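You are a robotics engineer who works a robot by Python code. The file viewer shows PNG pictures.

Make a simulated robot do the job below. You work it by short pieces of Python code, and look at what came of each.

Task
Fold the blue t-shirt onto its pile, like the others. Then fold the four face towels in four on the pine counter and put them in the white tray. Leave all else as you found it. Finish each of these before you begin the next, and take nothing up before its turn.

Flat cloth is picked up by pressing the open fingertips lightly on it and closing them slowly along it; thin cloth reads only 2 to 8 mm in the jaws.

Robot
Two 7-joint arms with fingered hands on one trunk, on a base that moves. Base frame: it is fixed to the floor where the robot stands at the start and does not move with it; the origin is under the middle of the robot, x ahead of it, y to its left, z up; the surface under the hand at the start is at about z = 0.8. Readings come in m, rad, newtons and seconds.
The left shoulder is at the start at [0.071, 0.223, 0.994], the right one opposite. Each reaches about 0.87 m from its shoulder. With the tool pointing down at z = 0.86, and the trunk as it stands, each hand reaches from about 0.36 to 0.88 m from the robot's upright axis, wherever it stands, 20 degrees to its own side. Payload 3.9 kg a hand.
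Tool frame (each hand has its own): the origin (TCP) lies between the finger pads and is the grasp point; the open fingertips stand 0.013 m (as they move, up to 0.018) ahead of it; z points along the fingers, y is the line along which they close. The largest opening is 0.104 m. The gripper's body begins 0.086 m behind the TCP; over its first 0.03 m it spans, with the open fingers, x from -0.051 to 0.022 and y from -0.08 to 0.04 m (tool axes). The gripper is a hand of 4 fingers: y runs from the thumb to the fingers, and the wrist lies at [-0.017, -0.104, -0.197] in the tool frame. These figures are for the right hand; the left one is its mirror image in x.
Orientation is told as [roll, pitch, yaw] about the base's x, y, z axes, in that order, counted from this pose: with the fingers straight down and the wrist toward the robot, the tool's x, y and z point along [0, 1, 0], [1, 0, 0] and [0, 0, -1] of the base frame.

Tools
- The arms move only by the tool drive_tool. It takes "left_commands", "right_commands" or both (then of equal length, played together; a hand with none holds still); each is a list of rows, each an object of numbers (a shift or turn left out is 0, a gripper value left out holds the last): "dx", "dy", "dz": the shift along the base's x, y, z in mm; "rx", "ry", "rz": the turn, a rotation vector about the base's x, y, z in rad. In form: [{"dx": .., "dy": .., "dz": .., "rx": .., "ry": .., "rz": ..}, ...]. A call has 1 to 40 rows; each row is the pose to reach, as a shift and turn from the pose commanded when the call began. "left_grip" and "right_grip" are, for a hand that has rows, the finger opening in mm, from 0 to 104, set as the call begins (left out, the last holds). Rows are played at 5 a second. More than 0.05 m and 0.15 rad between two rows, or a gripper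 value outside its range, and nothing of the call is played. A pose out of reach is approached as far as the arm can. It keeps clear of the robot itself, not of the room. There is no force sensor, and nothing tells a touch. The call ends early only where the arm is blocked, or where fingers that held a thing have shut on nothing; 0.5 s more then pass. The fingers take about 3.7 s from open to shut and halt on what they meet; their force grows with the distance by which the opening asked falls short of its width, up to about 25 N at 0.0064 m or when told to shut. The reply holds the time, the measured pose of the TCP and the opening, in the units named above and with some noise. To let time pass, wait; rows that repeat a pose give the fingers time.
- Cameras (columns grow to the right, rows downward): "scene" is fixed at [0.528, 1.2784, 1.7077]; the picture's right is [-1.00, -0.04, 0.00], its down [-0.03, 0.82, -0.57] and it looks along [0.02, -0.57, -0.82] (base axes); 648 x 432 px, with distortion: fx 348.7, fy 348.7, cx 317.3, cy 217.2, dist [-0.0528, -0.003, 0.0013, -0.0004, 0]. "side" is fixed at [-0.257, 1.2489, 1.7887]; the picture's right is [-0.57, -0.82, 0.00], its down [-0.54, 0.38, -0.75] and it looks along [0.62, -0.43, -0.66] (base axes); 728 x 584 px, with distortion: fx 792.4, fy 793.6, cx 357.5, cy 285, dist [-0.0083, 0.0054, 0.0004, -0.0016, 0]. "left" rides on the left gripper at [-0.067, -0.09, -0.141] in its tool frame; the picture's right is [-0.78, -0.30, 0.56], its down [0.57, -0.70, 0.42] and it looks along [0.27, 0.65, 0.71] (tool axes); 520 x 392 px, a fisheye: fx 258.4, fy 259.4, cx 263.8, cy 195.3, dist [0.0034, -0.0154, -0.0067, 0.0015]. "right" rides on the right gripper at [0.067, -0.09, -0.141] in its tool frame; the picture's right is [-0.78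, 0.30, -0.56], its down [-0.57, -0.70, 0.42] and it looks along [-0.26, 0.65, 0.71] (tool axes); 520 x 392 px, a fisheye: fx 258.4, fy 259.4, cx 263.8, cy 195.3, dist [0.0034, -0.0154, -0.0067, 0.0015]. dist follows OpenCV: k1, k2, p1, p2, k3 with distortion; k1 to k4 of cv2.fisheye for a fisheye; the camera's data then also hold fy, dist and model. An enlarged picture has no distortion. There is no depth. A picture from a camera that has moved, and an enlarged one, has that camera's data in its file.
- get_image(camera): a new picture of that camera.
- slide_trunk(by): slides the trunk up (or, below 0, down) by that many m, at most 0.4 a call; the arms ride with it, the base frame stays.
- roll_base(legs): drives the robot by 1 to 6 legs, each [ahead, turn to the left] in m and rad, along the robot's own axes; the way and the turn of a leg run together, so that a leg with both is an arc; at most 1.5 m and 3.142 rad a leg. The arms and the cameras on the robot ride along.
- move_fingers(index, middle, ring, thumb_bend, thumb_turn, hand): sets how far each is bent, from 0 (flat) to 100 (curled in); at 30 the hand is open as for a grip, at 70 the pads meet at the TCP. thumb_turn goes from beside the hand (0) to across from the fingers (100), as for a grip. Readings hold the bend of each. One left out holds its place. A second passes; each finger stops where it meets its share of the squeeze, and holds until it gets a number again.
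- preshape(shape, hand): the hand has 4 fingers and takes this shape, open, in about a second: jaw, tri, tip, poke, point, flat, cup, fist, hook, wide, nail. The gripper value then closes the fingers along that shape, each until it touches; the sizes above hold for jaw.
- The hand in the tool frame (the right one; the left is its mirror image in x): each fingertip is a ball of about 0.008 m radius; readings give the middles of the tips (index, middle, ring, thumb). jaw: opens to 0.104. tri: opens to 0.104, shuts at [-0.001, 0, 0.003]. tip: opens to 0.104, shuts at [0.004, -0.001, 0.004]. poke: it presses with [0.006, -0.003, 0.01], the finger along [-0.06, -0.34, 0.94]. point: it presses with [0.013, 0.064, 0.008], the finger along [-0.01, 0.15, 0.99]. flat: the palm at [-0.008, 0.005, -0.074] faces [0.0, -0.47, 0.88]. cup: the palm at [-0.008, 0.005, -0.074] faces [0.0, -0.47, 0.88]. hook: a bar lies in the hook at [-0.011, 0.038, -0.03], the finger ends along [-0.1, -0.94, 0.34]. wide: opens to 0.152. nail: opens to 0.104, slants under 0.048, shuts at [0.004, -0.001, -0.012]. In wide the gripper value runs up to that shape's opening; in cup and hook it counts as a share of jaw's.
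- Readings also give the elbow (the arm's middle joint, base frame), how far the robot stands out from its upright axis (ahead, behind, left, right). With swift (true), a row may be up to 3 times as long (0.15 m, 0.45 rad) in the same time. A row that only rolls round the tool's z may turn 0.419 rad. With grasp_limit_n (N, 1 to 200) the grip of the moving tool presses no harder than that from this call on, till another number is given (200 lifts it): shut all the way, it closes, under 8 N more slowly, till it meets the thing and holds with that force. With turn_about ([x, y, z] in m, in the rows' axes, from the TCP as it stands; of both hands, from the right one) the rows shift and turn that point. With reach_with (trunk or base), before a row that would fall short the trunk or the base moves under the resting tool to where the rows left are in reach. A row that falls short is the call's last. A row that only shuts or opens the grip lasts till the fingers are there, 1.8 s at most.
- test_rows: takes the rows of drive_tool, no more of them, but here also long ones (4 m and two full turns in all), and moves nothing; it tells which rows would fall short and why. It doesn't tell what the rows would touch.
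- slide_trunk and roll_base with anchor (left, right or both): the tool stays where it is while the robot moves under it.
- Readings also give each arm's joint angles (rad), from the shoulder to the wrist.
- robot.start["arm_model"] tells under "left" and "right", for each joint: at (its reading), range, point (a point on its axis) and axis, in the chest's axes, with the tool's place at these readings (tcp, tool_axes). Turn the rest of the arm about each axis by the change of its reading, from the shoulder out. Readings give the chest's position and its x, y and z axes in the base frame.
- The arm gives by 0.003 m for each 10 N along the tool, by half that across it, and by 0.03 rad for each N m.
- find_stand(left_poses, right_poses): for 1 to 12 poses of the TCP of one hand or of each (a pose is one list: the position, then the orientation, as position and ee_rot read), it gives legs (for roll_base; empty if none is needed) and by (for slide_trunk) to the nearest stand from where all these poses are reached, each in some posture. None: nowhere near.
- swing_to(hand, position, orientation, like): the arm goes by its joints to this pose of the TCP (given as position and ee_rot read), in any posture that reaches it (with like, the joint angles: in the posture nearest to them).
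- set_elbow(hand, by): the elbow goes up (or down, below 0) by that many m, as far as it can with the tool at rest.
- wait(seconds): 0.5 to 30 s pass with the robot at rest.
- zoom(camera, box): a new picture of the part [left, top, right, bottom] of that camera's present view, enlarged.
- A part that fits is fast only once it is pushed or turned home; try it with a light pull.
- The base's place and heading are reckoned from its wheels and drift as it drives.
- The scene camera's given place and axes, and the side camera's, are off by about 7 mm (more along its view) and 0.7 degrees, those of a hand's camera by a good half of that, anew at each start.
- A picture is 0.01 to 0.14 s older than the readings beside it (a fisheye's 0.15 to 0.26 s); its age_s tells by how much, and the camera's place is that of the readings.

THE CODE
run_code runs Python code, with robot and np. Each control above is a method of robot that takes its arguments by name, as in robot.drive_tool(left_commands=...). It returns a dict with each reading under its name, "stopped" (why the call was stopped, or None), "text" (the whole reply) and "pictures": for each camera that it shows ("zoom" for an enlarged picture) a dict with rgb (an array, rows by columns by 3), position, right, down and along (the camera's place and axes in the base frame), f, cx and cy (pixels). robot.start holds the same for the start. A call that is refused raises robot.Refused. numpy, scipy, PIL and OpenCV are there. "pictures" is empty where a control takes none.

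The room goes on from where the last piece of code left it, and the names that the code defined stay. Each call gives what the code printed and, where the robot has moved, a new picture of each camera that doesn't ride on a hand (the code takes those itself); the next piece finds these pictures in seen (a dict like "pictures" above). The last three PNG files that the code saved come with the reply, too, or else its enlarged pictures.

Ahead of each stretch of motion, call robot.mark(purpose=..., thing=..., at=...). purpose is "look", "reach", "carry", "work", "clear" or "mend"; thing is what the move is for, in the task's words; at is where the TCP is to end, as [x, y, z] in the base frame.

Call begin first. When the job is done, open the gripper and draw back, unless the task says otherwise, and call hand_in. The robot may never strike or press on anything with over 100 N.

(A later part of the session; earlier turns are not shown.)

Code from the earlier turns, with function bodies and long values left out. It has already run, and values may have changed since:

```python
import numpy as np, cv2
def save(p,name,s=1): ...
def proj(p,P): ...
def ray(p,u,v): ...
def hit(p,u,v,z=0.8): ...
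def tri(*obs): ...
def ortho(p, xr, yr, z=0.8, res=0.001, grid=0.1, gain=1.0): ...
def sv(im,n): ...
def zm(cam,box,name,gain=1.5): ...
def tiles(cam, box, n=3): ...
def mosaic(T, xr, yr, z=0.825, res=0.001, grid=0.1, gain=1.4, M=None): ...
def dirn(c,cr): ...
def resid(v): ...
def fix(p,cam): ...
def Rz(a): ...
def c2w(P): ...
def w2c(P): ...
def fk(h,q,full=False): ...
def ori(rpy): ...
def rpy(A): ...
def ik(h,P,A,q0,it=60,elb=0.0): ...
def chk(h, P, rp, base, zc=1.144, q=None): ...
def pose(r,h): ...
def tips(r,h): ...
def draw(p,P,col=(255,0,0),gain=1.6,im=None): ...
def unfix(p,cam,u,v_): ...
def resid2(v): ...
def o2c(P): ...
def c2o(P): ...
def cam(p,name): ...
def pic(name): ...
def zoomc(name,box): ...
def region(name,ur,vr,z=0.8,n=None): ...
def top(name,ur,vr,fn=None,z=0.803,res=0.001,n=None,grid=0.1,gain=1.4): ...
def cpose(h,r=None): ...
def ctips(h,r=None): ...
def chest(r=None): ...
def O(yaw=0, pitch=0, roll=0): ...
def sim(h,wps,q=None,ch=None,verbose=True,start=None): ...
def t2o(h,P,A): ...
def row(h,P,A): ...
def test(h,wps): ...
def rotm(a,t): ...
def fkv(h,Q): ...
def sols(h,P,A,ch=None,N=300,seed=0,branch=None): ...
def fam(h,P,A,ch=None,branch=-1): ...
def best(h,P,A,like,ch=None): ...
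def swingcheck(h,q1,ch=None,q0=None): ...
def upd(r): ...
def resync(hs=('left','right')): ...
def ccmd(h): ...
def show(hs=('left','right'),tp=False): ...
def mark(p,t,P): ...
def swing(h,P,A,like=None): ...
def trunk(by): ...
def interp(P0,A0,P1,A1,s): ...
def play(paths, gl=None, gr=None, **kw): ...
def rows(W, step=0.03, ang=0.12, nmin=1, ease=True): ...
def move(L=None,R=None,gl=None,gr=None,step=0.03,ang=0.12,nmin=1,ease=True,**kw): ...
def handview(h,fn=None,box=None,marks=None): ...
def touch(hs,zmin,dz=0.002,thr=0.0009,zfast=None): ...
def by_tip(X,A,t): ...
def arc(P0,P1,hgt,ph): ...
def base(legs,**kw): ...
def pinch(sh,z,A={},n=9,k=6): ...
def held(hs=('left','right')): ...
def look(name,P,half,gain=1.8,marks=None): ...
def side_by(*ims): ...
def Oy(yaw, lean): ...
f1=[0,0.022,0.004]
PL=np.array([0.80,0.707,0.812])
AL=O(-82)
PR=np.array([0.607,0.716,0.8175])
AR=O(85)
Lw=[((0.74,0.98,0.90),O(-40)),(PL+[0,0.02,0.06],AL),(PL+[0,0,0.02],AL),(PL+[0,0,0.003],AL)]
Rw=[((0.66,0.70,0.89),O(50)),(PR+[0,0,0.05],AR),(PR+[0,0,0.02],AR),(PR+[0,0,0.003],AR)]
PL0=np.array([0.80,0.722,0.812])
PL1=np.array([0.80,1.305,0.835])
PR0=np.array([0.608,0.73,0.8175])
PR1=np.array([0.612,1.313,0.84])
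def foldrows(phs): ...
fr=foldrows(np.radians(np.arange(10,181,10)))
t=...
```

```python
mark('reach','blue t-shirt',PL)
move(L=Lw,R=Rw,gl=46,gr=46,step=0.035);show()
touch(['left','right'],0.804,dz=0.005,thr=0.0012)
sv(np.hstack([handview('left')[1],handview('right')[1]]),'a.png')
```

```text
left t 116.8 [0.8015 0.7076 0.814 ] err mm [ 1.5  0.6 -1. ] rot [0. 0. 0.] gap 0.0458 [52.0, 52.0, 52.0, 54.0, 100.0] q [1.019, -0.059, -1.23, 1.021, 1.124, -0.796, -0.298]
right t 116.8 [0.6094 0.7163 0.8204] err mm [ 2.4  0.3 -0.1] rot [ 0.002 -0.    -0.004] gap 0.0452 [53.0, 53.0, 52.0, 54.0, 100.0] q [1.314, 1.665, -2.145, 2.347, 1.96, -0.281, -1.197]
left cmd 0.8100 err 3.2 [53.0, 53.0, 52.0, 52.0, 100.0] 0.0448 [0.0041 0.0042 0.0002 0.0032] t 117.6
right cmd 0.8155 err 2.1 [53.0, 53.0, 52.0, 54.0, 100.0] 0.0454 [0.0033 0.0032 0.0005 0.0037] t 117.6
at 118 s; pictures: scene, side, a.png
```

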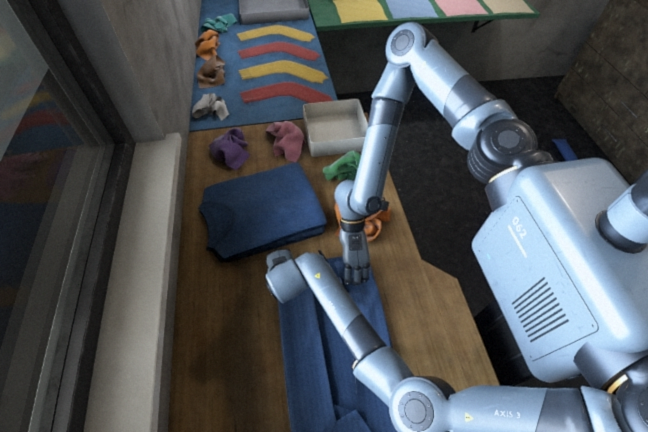

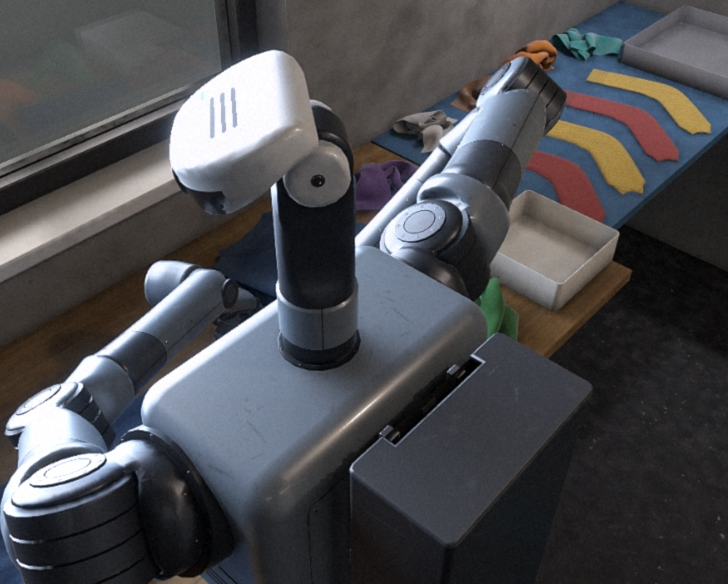

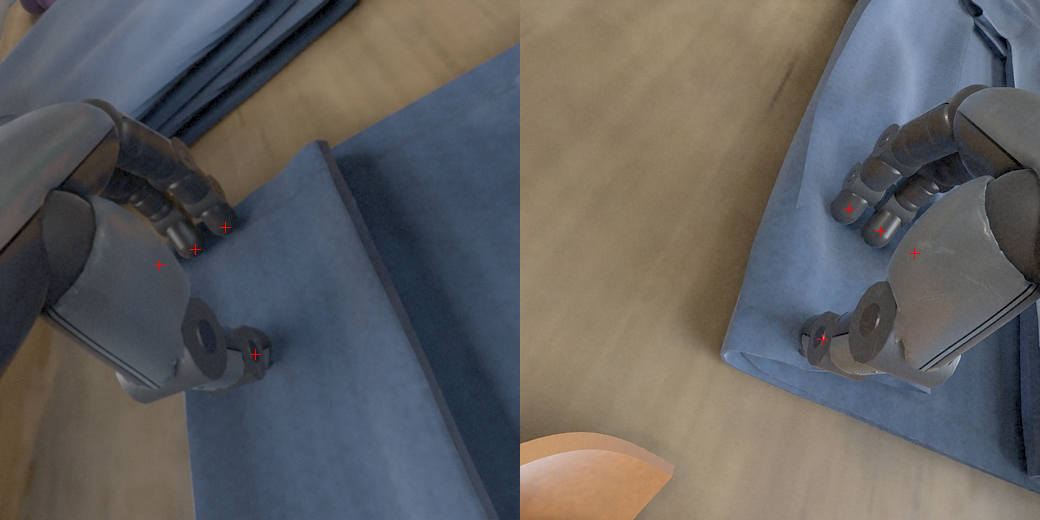

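```python
pinch({'left':-0.015,'right':0.016},{'left':0.8105,'right':0.815},n=10,k=7)
mark('work','blue t-shirt',PL1)
PL0=ccmd('left')[0];PR0=ccmd('right')[0];print(PL0,PR0)
play(foldrows(np.radians([2,5,10,16,22,28])));held()
sv(side_by(handview('left',box=[150,60,450,360])[1],handview('right',box=[70,60,370,360])[1],look('scene',(0.7,0.74,0.85),50)[1]),'a.png')
```

```text
left gap 0.0 thumb to index, middle mm [19.9 21.4] [69.0, 70.0, 71.0, 69.0, 100.0] (empty 12.7, 15.0)
right gap 0.0 thumb to index, middle mm [21.4 21.9] [70.0, 71.0, 72.0, 64.0, 100.0] (empty 12.7, 15.0)
[0.7979 0.7219 0.8105] [0.6084 0.7319 0.815 ]
left gap 0.0 thumb to index, middle mm [19.9 21.4] [68.0, 70.0, 71.0, 69.0, 100.0] (empty 12.7, 15.0)
right gap 0.0 thumb to index, middle mm [20.7 21.8] [70.0, 71.0, 72.0, 65.0, 100.0] (empty 12.7, 15.0)
at 123 s; pictures: scene, side, a.png
```

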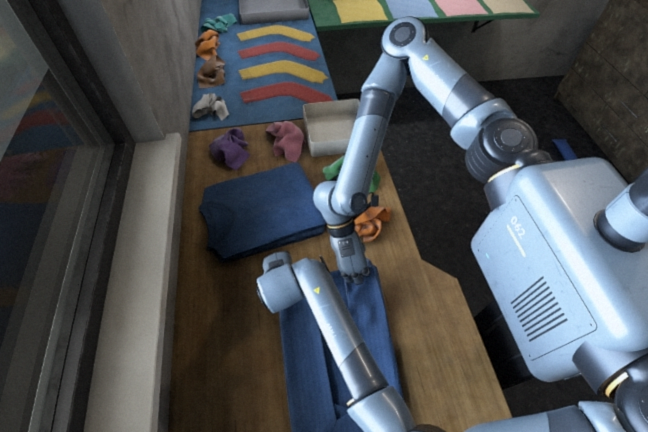

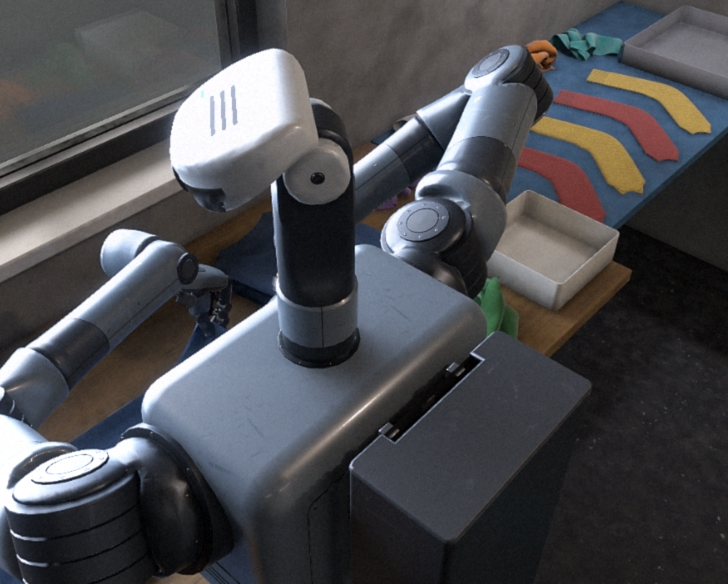

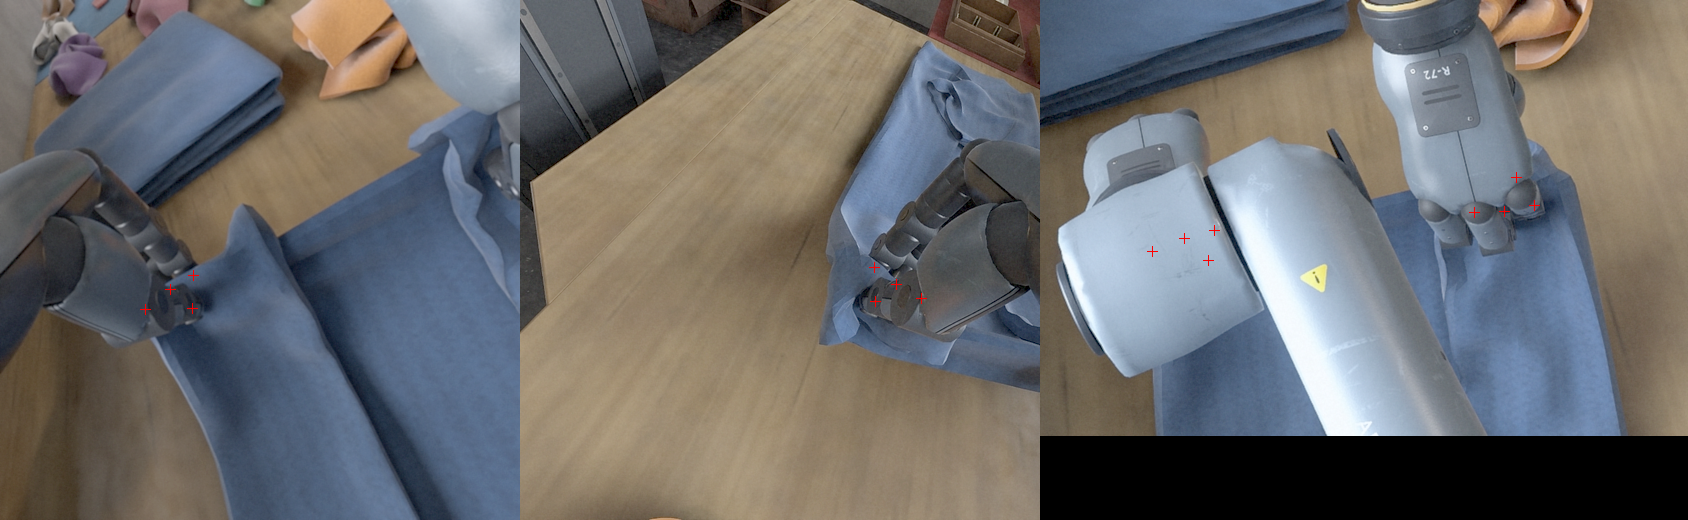

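```python
a,T=top('scene',(0.5,0.95),(0.55,1.0));b,T=top('left',(0.5,0.95),(0.55,1.0));c,T=top('right',(0.5,0.95),(0.55,1.0))
sv(np.hstack([a,b,c]),'o1.png')
sv(side_by(look('left',(0.62,0.74,0.87),70)[1],look('right',(0.70,0.70,0.85),70)[1]),'a.png')
```

```text
at 123 s; pictures: o1.png, a.png
```

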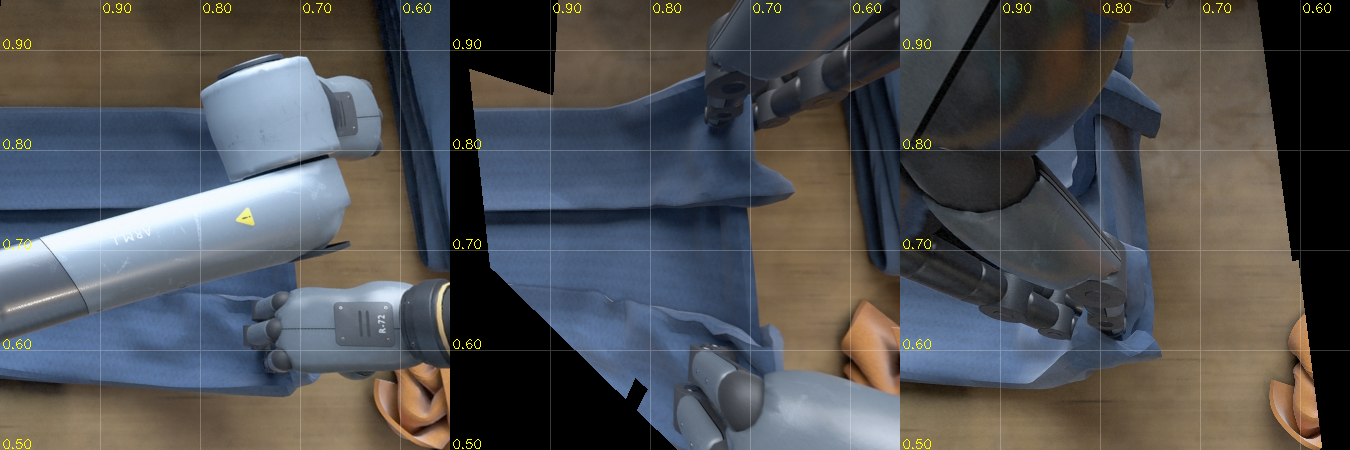

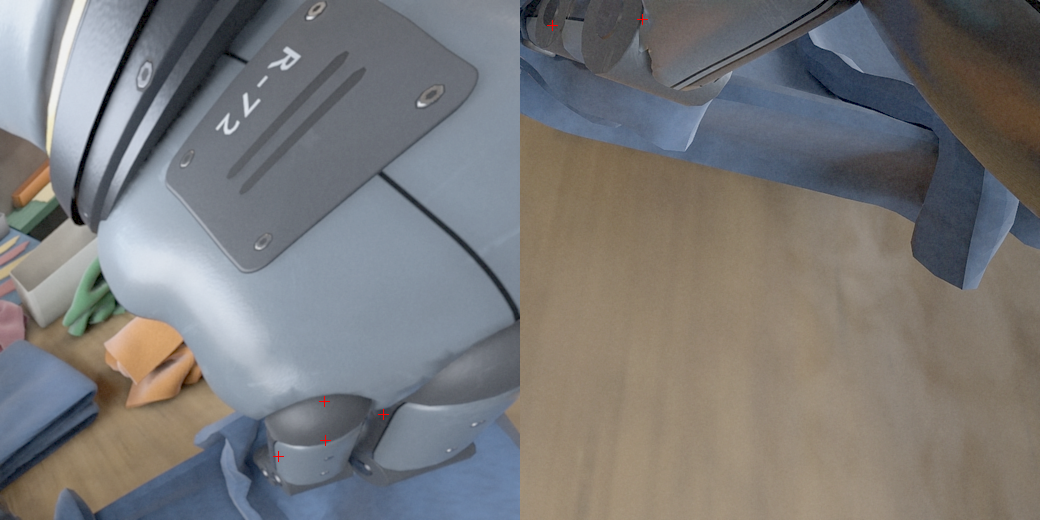

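```python
PL1=np.array([0.80,1.305,0.835]);PR1=np.array([0.611,1.313,0.84])
ph=np.radians([32,39,46,52,58,64,70,76,82,88,94,100,106,112,118,124,130,137,144,151,158,165,171,176,180])
play(foldrows(ph));held();show()
im,T=top('scene',(0.5,1.0),(0.8,1.25),'o2.png')
a,T=top('left',(0.5,0.95),(0.9,1.45),gain=1.7)
b,T=top('right',(0.5,0.95),(0.9,1.45),gain=1.7)
sv(np.hstack([a,b]),'o1.png')
sv(np.hstack([handview('left',box=[130,60,430,360])[1],handview('right',box=[90,60,390,360])[1]]),'a.png')
```

```text
left gap 0.0 thumb to index, middle mm [19.9 21.4] [68.0, 70.0, 71.0, 69.0, 100.0] (empty 12.7, 15.0)
right gap 0.0 thumb to index, middle mm [20.7 22.6] [70.0, 71.0, 72.0, 65.0, 100.0] (empty 12.7, 15.0)
left t 129.4 [0.8013 1.3053 0.8337] err mm [ 1.3  0.3 -1.3] rot [-0.     0.002  0.   ] gap 0.0 [68.0, 70.0, 71.0, 69.0, 100.0] q [0.469, 1.211, -0.696, 1.536, 1.925, -1.122, -1.344]
right t 129.4 [0.6127 1.3129 0.8397] err mm [ 1.7 -0.1 -0.3] rot [0.    0.002 0.002] gap 0.0 [70.0, 71.0, 72.0, 65.0, 100.0] q [1.29, -0.169, -1.684, 1.306, 0.909, -0.641, 0.562]
at 141 s; pictures: scene, side, o2.png, o1.png, a.png
```

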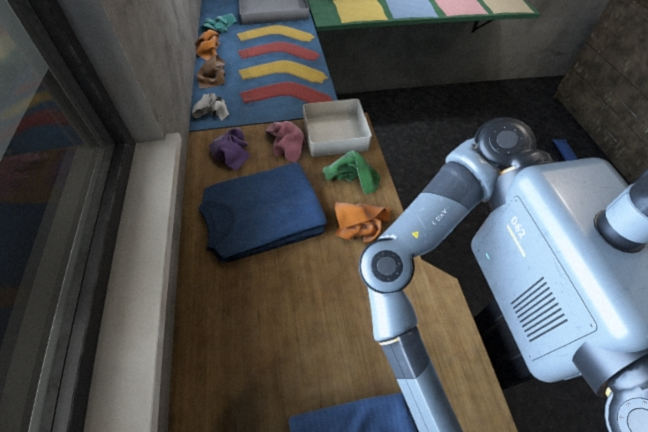

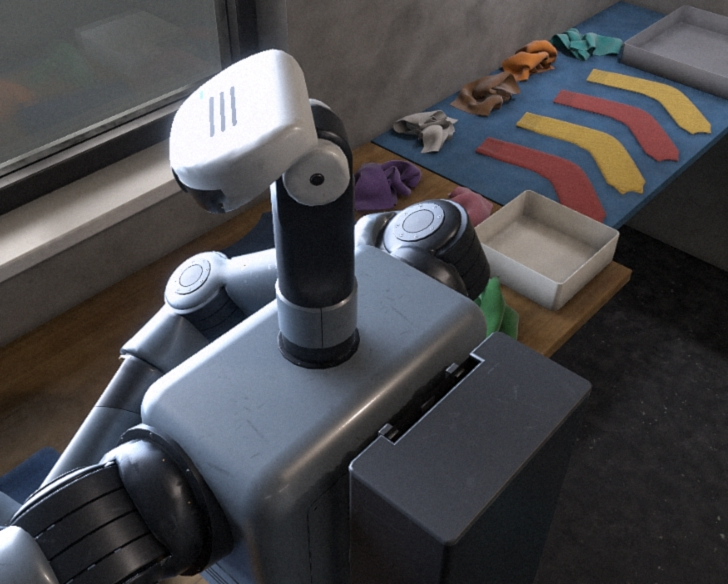

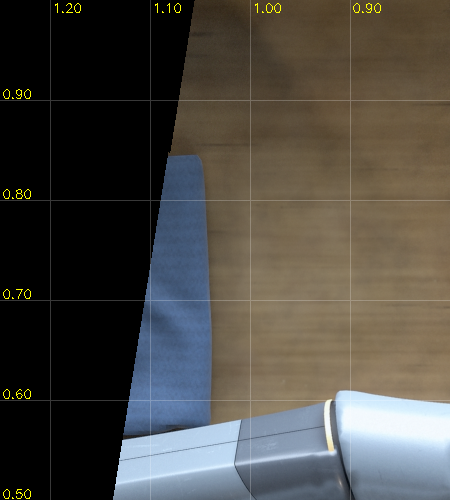

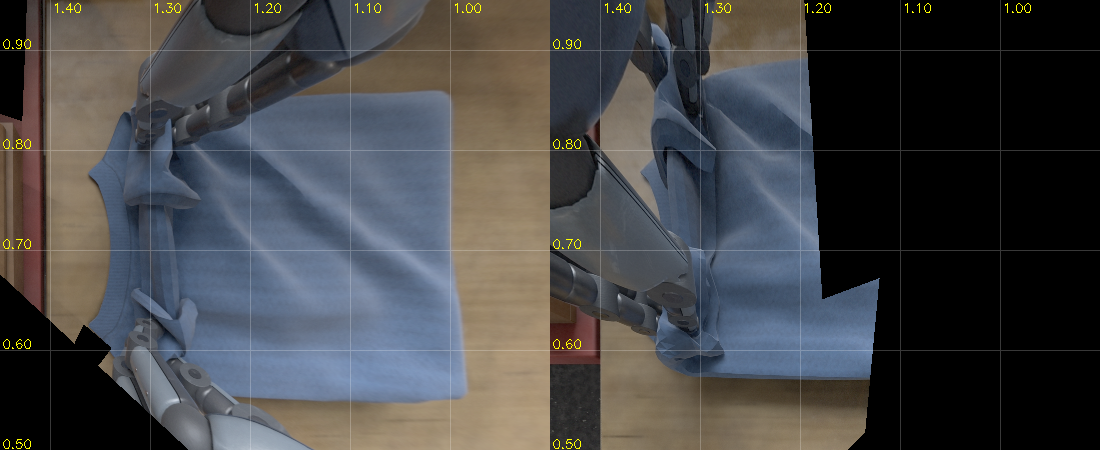

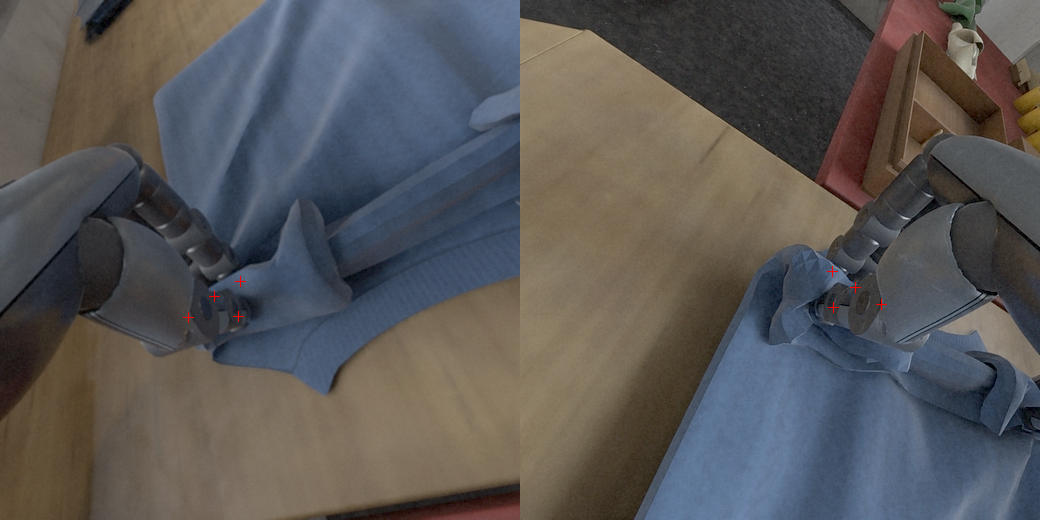

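```python
pts=[(1.285,0.91),(1.24,0.975),(1.17,1.03),(1.09,1.055),(1.03,1.035),(1.02,1.01),(1.08,0.995),(1.15,0.955),(1.21,0.89),(1.232,0.842)]
Lw=[((0.80,v_-0.006,z_-0.005),O(-82)) for v_,z_ in pts];Rw=[((0.611,v_,z_),O(85,np.interp(v_,[1.0,1.2],[12,0]))) for v_,z_ in pts]
t=robot.test_rows(left_commands=[row('left',*x) for x in Lw],right_commands=[row('right',*x) for x in Rw]);print(t['text'])
mark('work','blue t-shirt',Lw[-1][0])
if 'every row' in t['text']:
    move(L=Lw,R=Rw,step=0.028);held()
    im,T=top('scene',(0.5,1.0),(0.8,1.25),'o2.png')
    sv(np.hstack([handview('left',box=[130,60,430,360])[1],handview('right',box=[90,60,390,360])[1]]),'a.png')
```

```text
every row is in reach
left fingertips at the last pose, as now bent (base frame): [[0.551, 1.355, 0.831], [0.568, 1.361, 0.832], [0.585, 1.371, 0.835], [0.552, 1.375, 0.832]]
right fingertips at the last pose, as now bent (base frame): [[0.364, 1.331, 0.837], [0.381, 1.334, 0.836], [0.4, 1.334, 0.84], [0.374, 1.313, 0.838]]
left gap 0.0 thumb to index, middle mm [19.9 21.4] [68.0, 70.0, 71.0, 69.0, 100.0] (empty 12.7, 15.0)
right gap 0.0 thumb to index, middle mm [20.7 22.6] [70.0, 71.0, 72.0, 65.0, 100.0] (empty 12.7, 15.0)
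at 151 s; pictures: scene, side, o2.png, a.png
```

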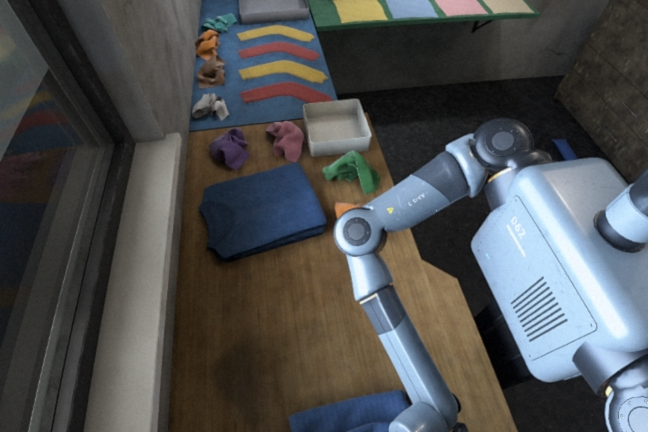

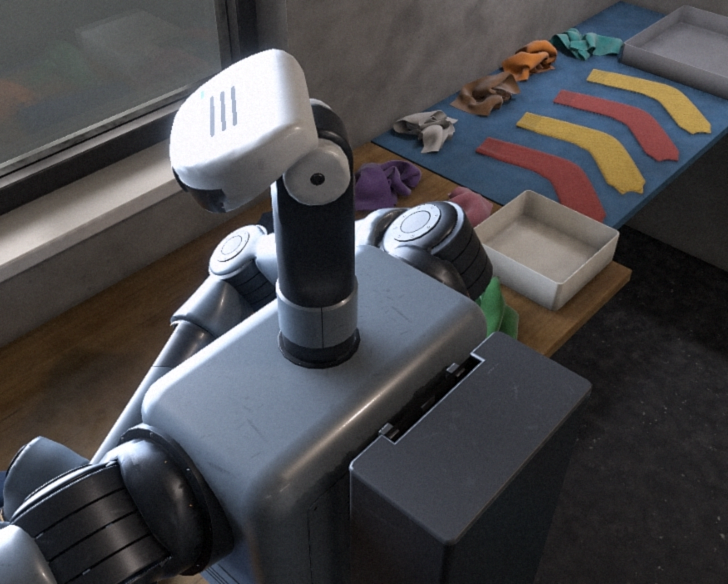

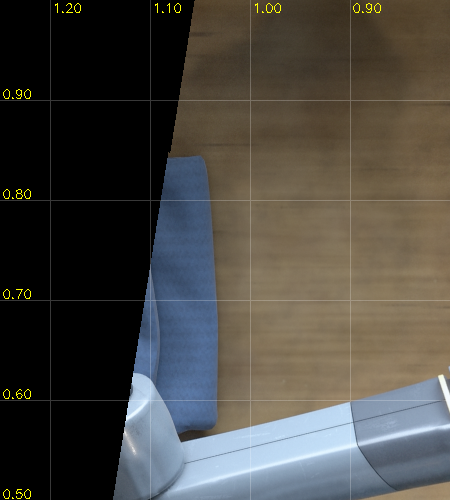

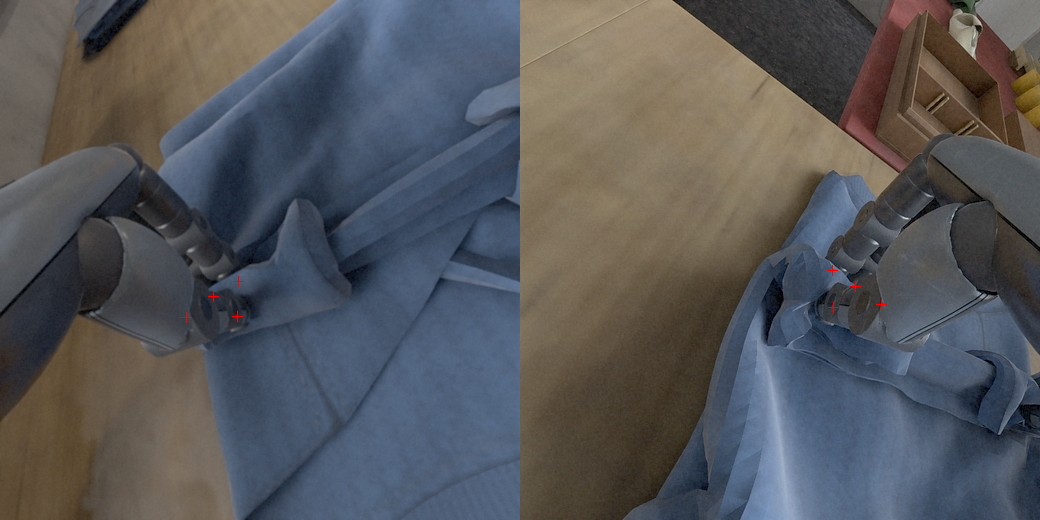

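```python
def hemw(pts):
    return [((0.80,v_-0.006,z_-0.005),O(-82,np.interp(z_,[0.9,1.1],[0,8]))) for v_,z_ in pts],[((0.611,v_,z_),O(85,np.interp(v_,[1.0,1.2],[14,0]))) for v_,z_ in pts]
Lw,Rw=hemw([(1.225,0.93),(1.15,1.05),(1.06,1.115),(1.0,1.11),(0.98,1.075)])
mark('mend','blue t-shirt',Lw[-1][0])
move(L=Lw,R=Rw,step=0.028);held()
sv(side_by(look('scene',(0.7,1.0,0.85),70)[1],handview('left',box=[130,60,430,360])[1],handview('right',box=[90,60,390,360])[1]),'a.png')
a,T=top('left',(0.5,0.95),(0.85,1.45),gain=1.7)
b,T=top('right',(0.5,0.95),(0.85,1.45),gain=1.7)
sv(np.hstack([a,b]),'o1.png')
```

```text
left gap 0.0 thumb to index, middle mm [19.9 21.4] [68.0, 70.0, 71.0, 69.0, 100.0] (empty 12.7, 15.0)
right gap 0.0 thumb to index, middle mm [20.7 21.9] [70.0, 71.0, 72.0, 65.0, 100.0] (empty 12.7, 15.0)
at 156 s; pictures: scene, side, a.png, o1.png
```

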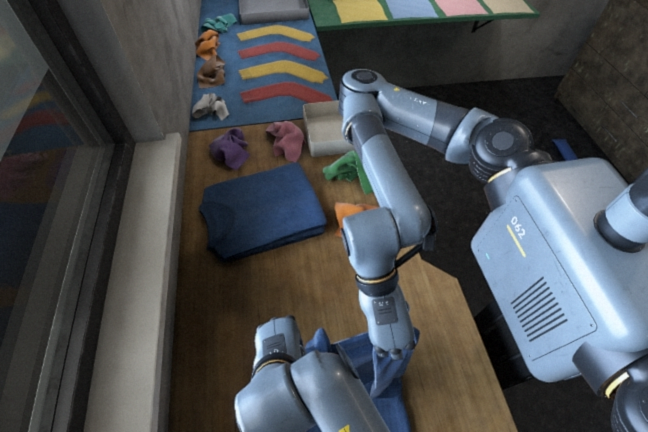

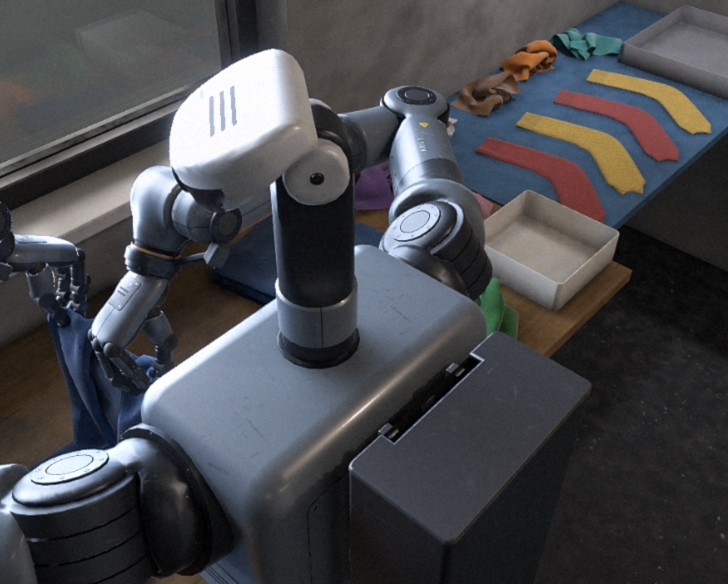

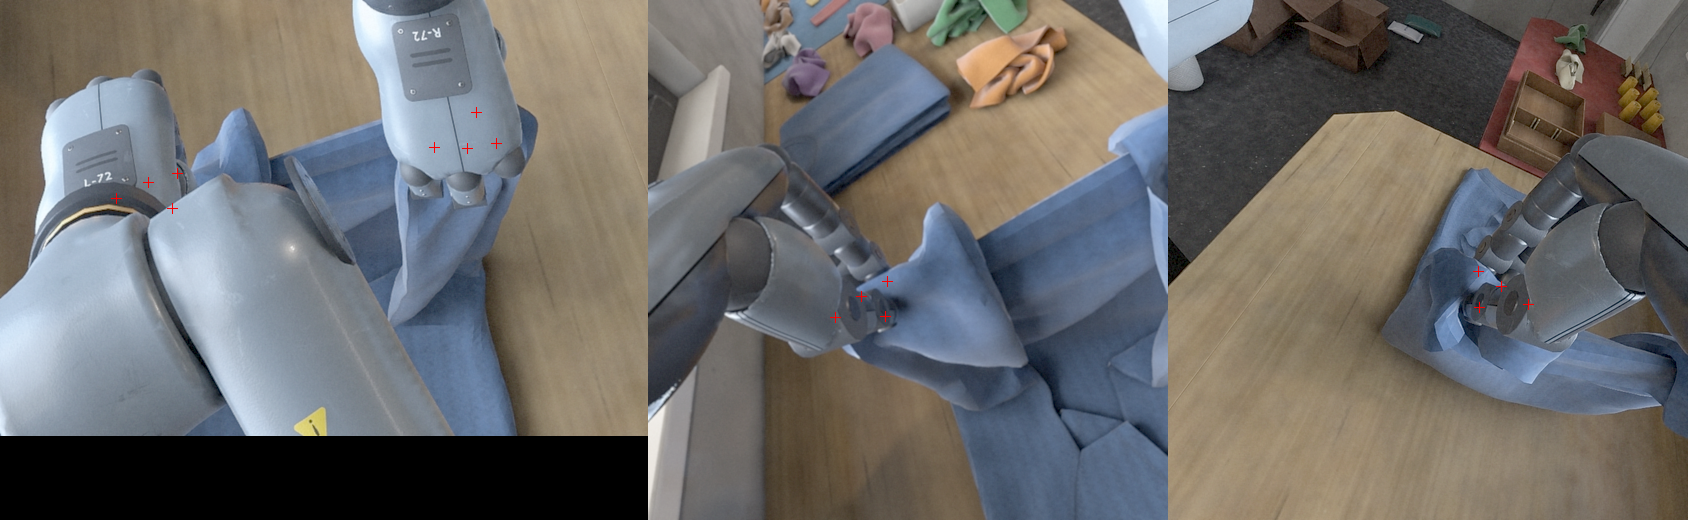

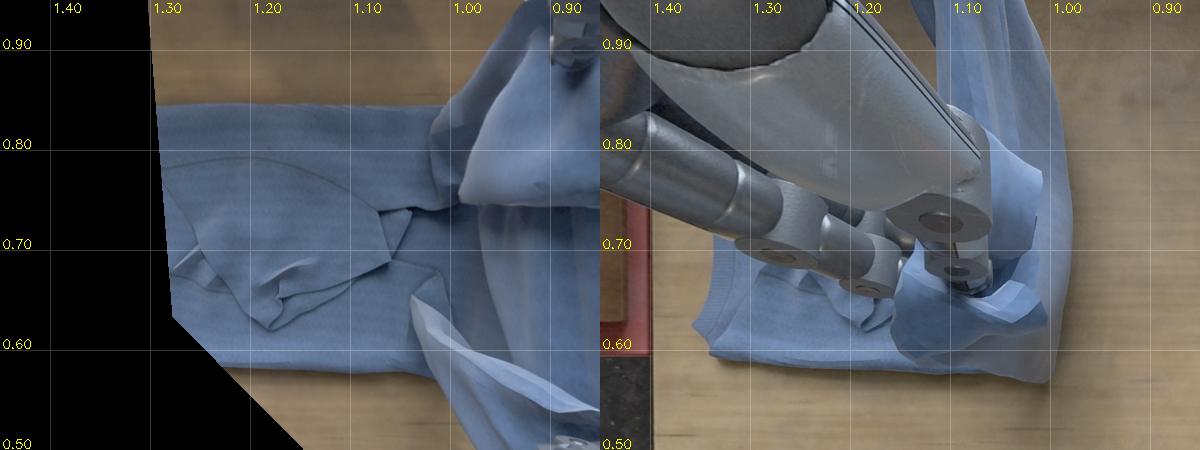

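```python
Lw,Rw=hemw([(1.0,1.045),(1.06,1.015),(1.14,0.965),(1.205,0.895),(1.235,0.842)])
mark('work','blue t-shirt',Lw[-1][0])
move(L=Lw,R=Rw,step=0.025);held()
im,T=top('scene',(0.5,1.0),(0.8,1.25),'o2.png')
sv(np.hstack([handview('left',box=[130,20,470,360])[1],handview('right',box=[50,60,390,400])[1]]),'a.png')
```

```text
left gap 0.0 thumb to index, middle mm [19.9 21.4] [68.0, 70.0, 71.0, 69.0, 100.0] (empty 12.7, 15.0)
right gap 0.0 thumb to index, middle mm [20.7 23.2] [70.0, 71.0, 72.0, 65.0, 100.0] (empty 12.7, 15.0)
Traceback (most recent call last):
  File "code58", line 6, in <module>
    sv(np.hstack([handview('left',box=[130,20,470,360])[1],handview('right',box=[50,60,390,400])[1]]),'a.png')
                                                           ~~~~~~~~^^^^^^^^^^^^^^^^^^^^^^^^^^^^^
  File "code20", line 36, in handview
    z=zoomc(h,box or ([150,90,410,350] if h=='left' else [110,90,370,350]))
  File "code14", line 23, in zoomc
    def zoomc(name,box):return cam(robot.zoom(camera=name,box=[int(b) for b in box])['pictures']['zoom'],name)
                                   ~~~~~~~~~~^^^^^^^^^^^^^^^^^^^^^^^^^^^^^^^^^^^^^^^
Refused: 400 is not a number from 0 to 392
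at 162 s; pictures: scene, side, o2.png
```

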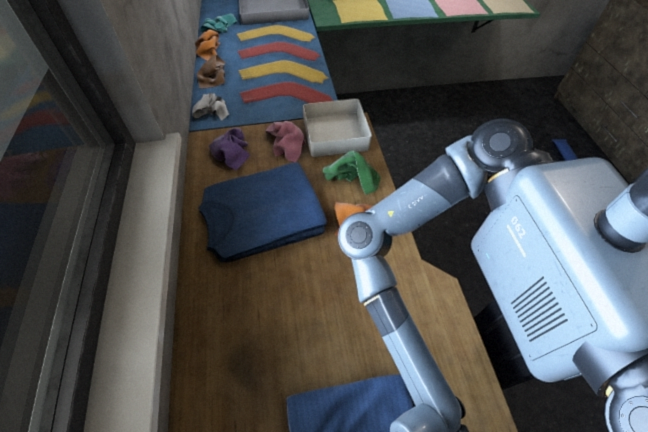

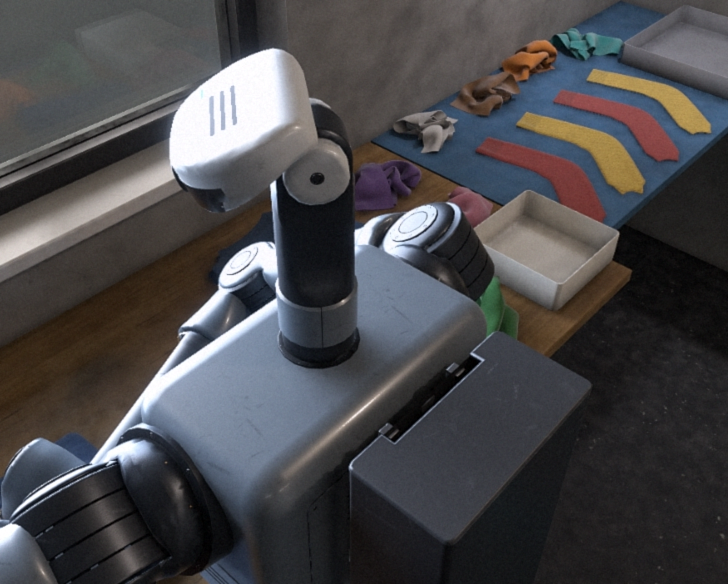

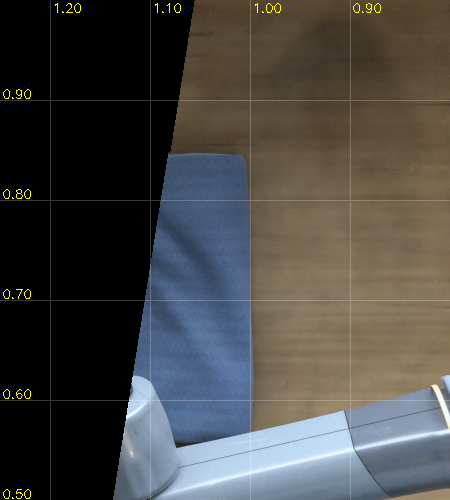

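```python
mark('clear','blue t-shirt',(0.79,1.16,0.89))
move(L=[((0.80,1.229,0.841),O(-82))],R=[((0.611,1.235,0.846),O(85))],gl=26,gr=26,nmin=4)
move(L=[((0.80,1.225,0.885),O(-82)),((0.795,1.16,0.895),O(-85))],R=[((0.611,1.23,0.89),O(85)),((0.615,1.15,0.90),O(85))],step=0.025);held()
sv(np.hstack([handview('left',box=[130,20,470,360])[1],handview('right',box=[50,20,390,360])[1]]),'a.png')
a,T=top('left',(0.5,0.95),(0.95,1.45),gain=1.7,z=0.835)
b,T=top('right',(0.5,0.95),(0.95,1.45),gain=1.7,z=0.835)
sv(np.hstack([a,b]),'o1.png')
```

```text
left gap 0.0266 thumb to index, middle mm [44.4 44.2] [60.0, 60.0, 60.0, 59.0, 100.0] (empty 12.7, 15.0)
right gap 0.0274 thumb to index, middle mm [42.8 44.3] [60.0, 60.0, 60.0, 59.0, 100.0] (empty 12.7, 15.0)
at 166 s; pictures: scene, side, a.png, o1.png
```

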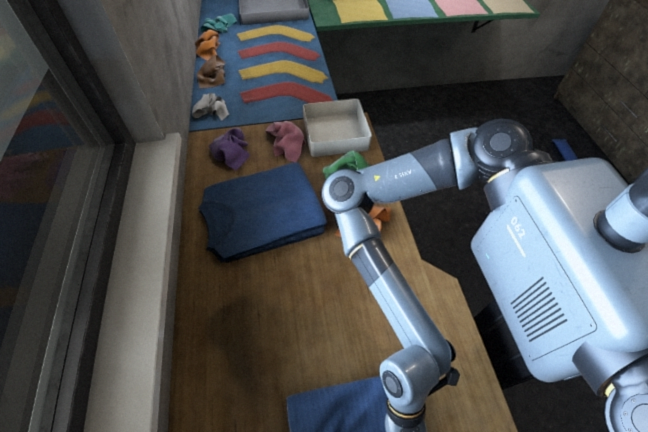

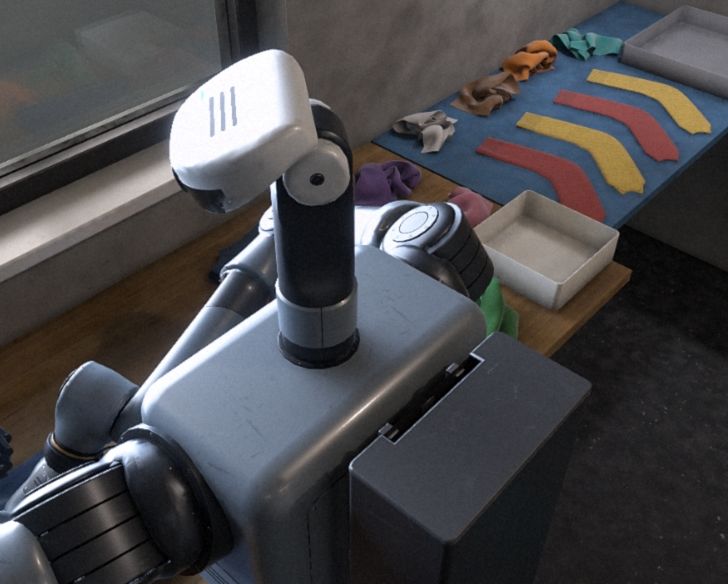

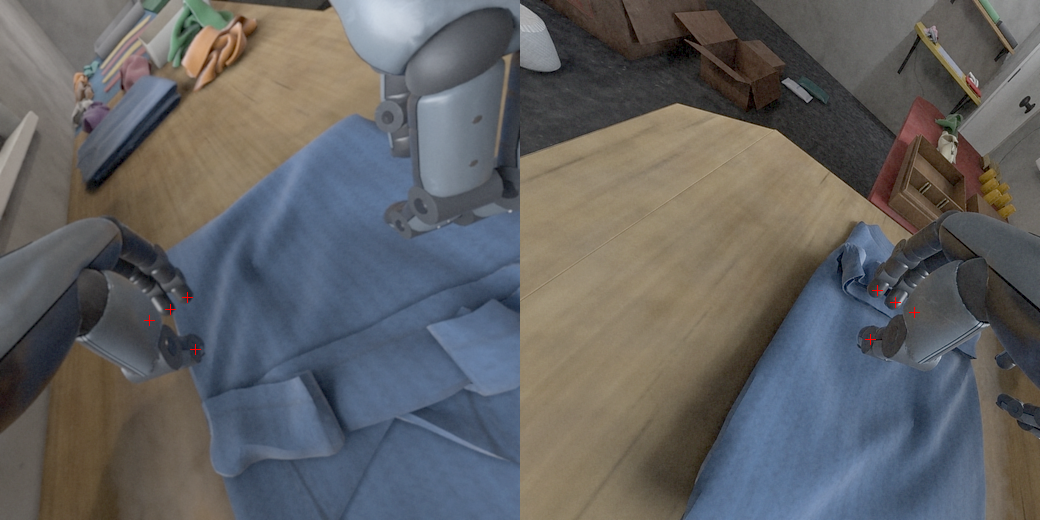

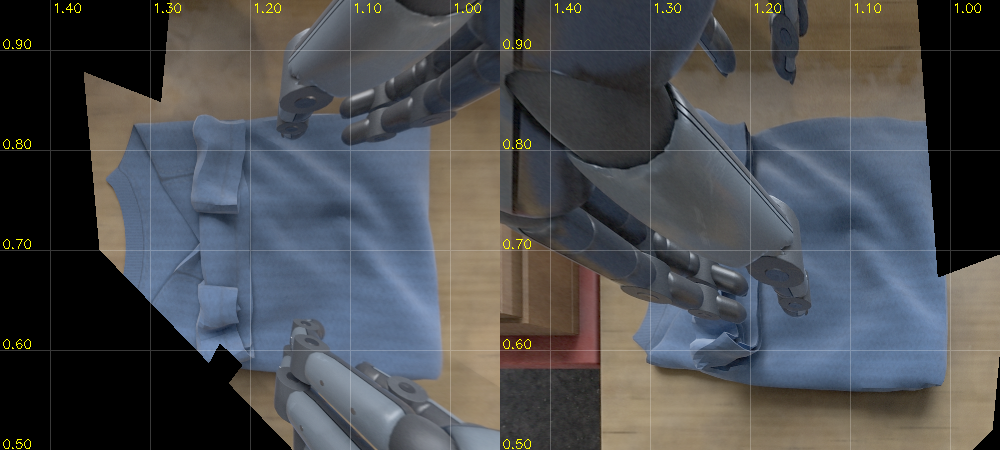

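```python
mark('work','blue t-shirt',(0.79,1.30,0.87))
Lw=[((0.79,1.155,0.85),O(-88)),((0.79,1.165,0.837),O(-88)),((0.79,1.25,0.836),O(-88)),((0.79,1.305,0.834),O(-88)),((0.79,1.315,0.885),O(-88))]
Rw=[((0.618,1.155,0.855),O(85)),((0.618,1.165,0.842),O(85)),((0.618,1.25,0.841),O(85)),((0.618,1.305,0.839),O(85)),((0.618,1.31,0.89),O(85))]
move(L=Lw,R=Rw,step=0.018);show()
sv(np.hstack([handview('left',box=[130,20,470,360])[1],handview('right',box=[50,20,390,360])[1]]),'a.png')
a,T=top('left',(0.5,0.95),(0.95,1.45),gain=1.7,z=0.822)
b,T=top('scene',(0.5,0.95),(0.85,1.25),gain=1.7,z=0.812)
sv(np.hstack([a,b]),'o1.png')
```

```text
left t 169.7 [0.7913 1.3147 0.8833] err mm [ 1.3 -0.3 -1.7] rot [-0.004  0.003  0.002] gap 0.0266 [60.0, 60.0, 60.0, 59.0, 100.0] q [0.531, 1.33, -0.712, 1.599, 2.044, -1.213, -1.407]
right t 169.7 [0.6206 1.3097 0.8897] err mm [ 2.6 -0.3 -0.3] rot [0.    0.    0.003] gap 0.0276 [60.0, 60.0, 60.0, 59.0, 100.0] q [1.4, -0.099, -1.618, 1.422, 0.986, -0.695, 0.571]
at 170 s; pictures: scene, side, a.png, o1.png
```

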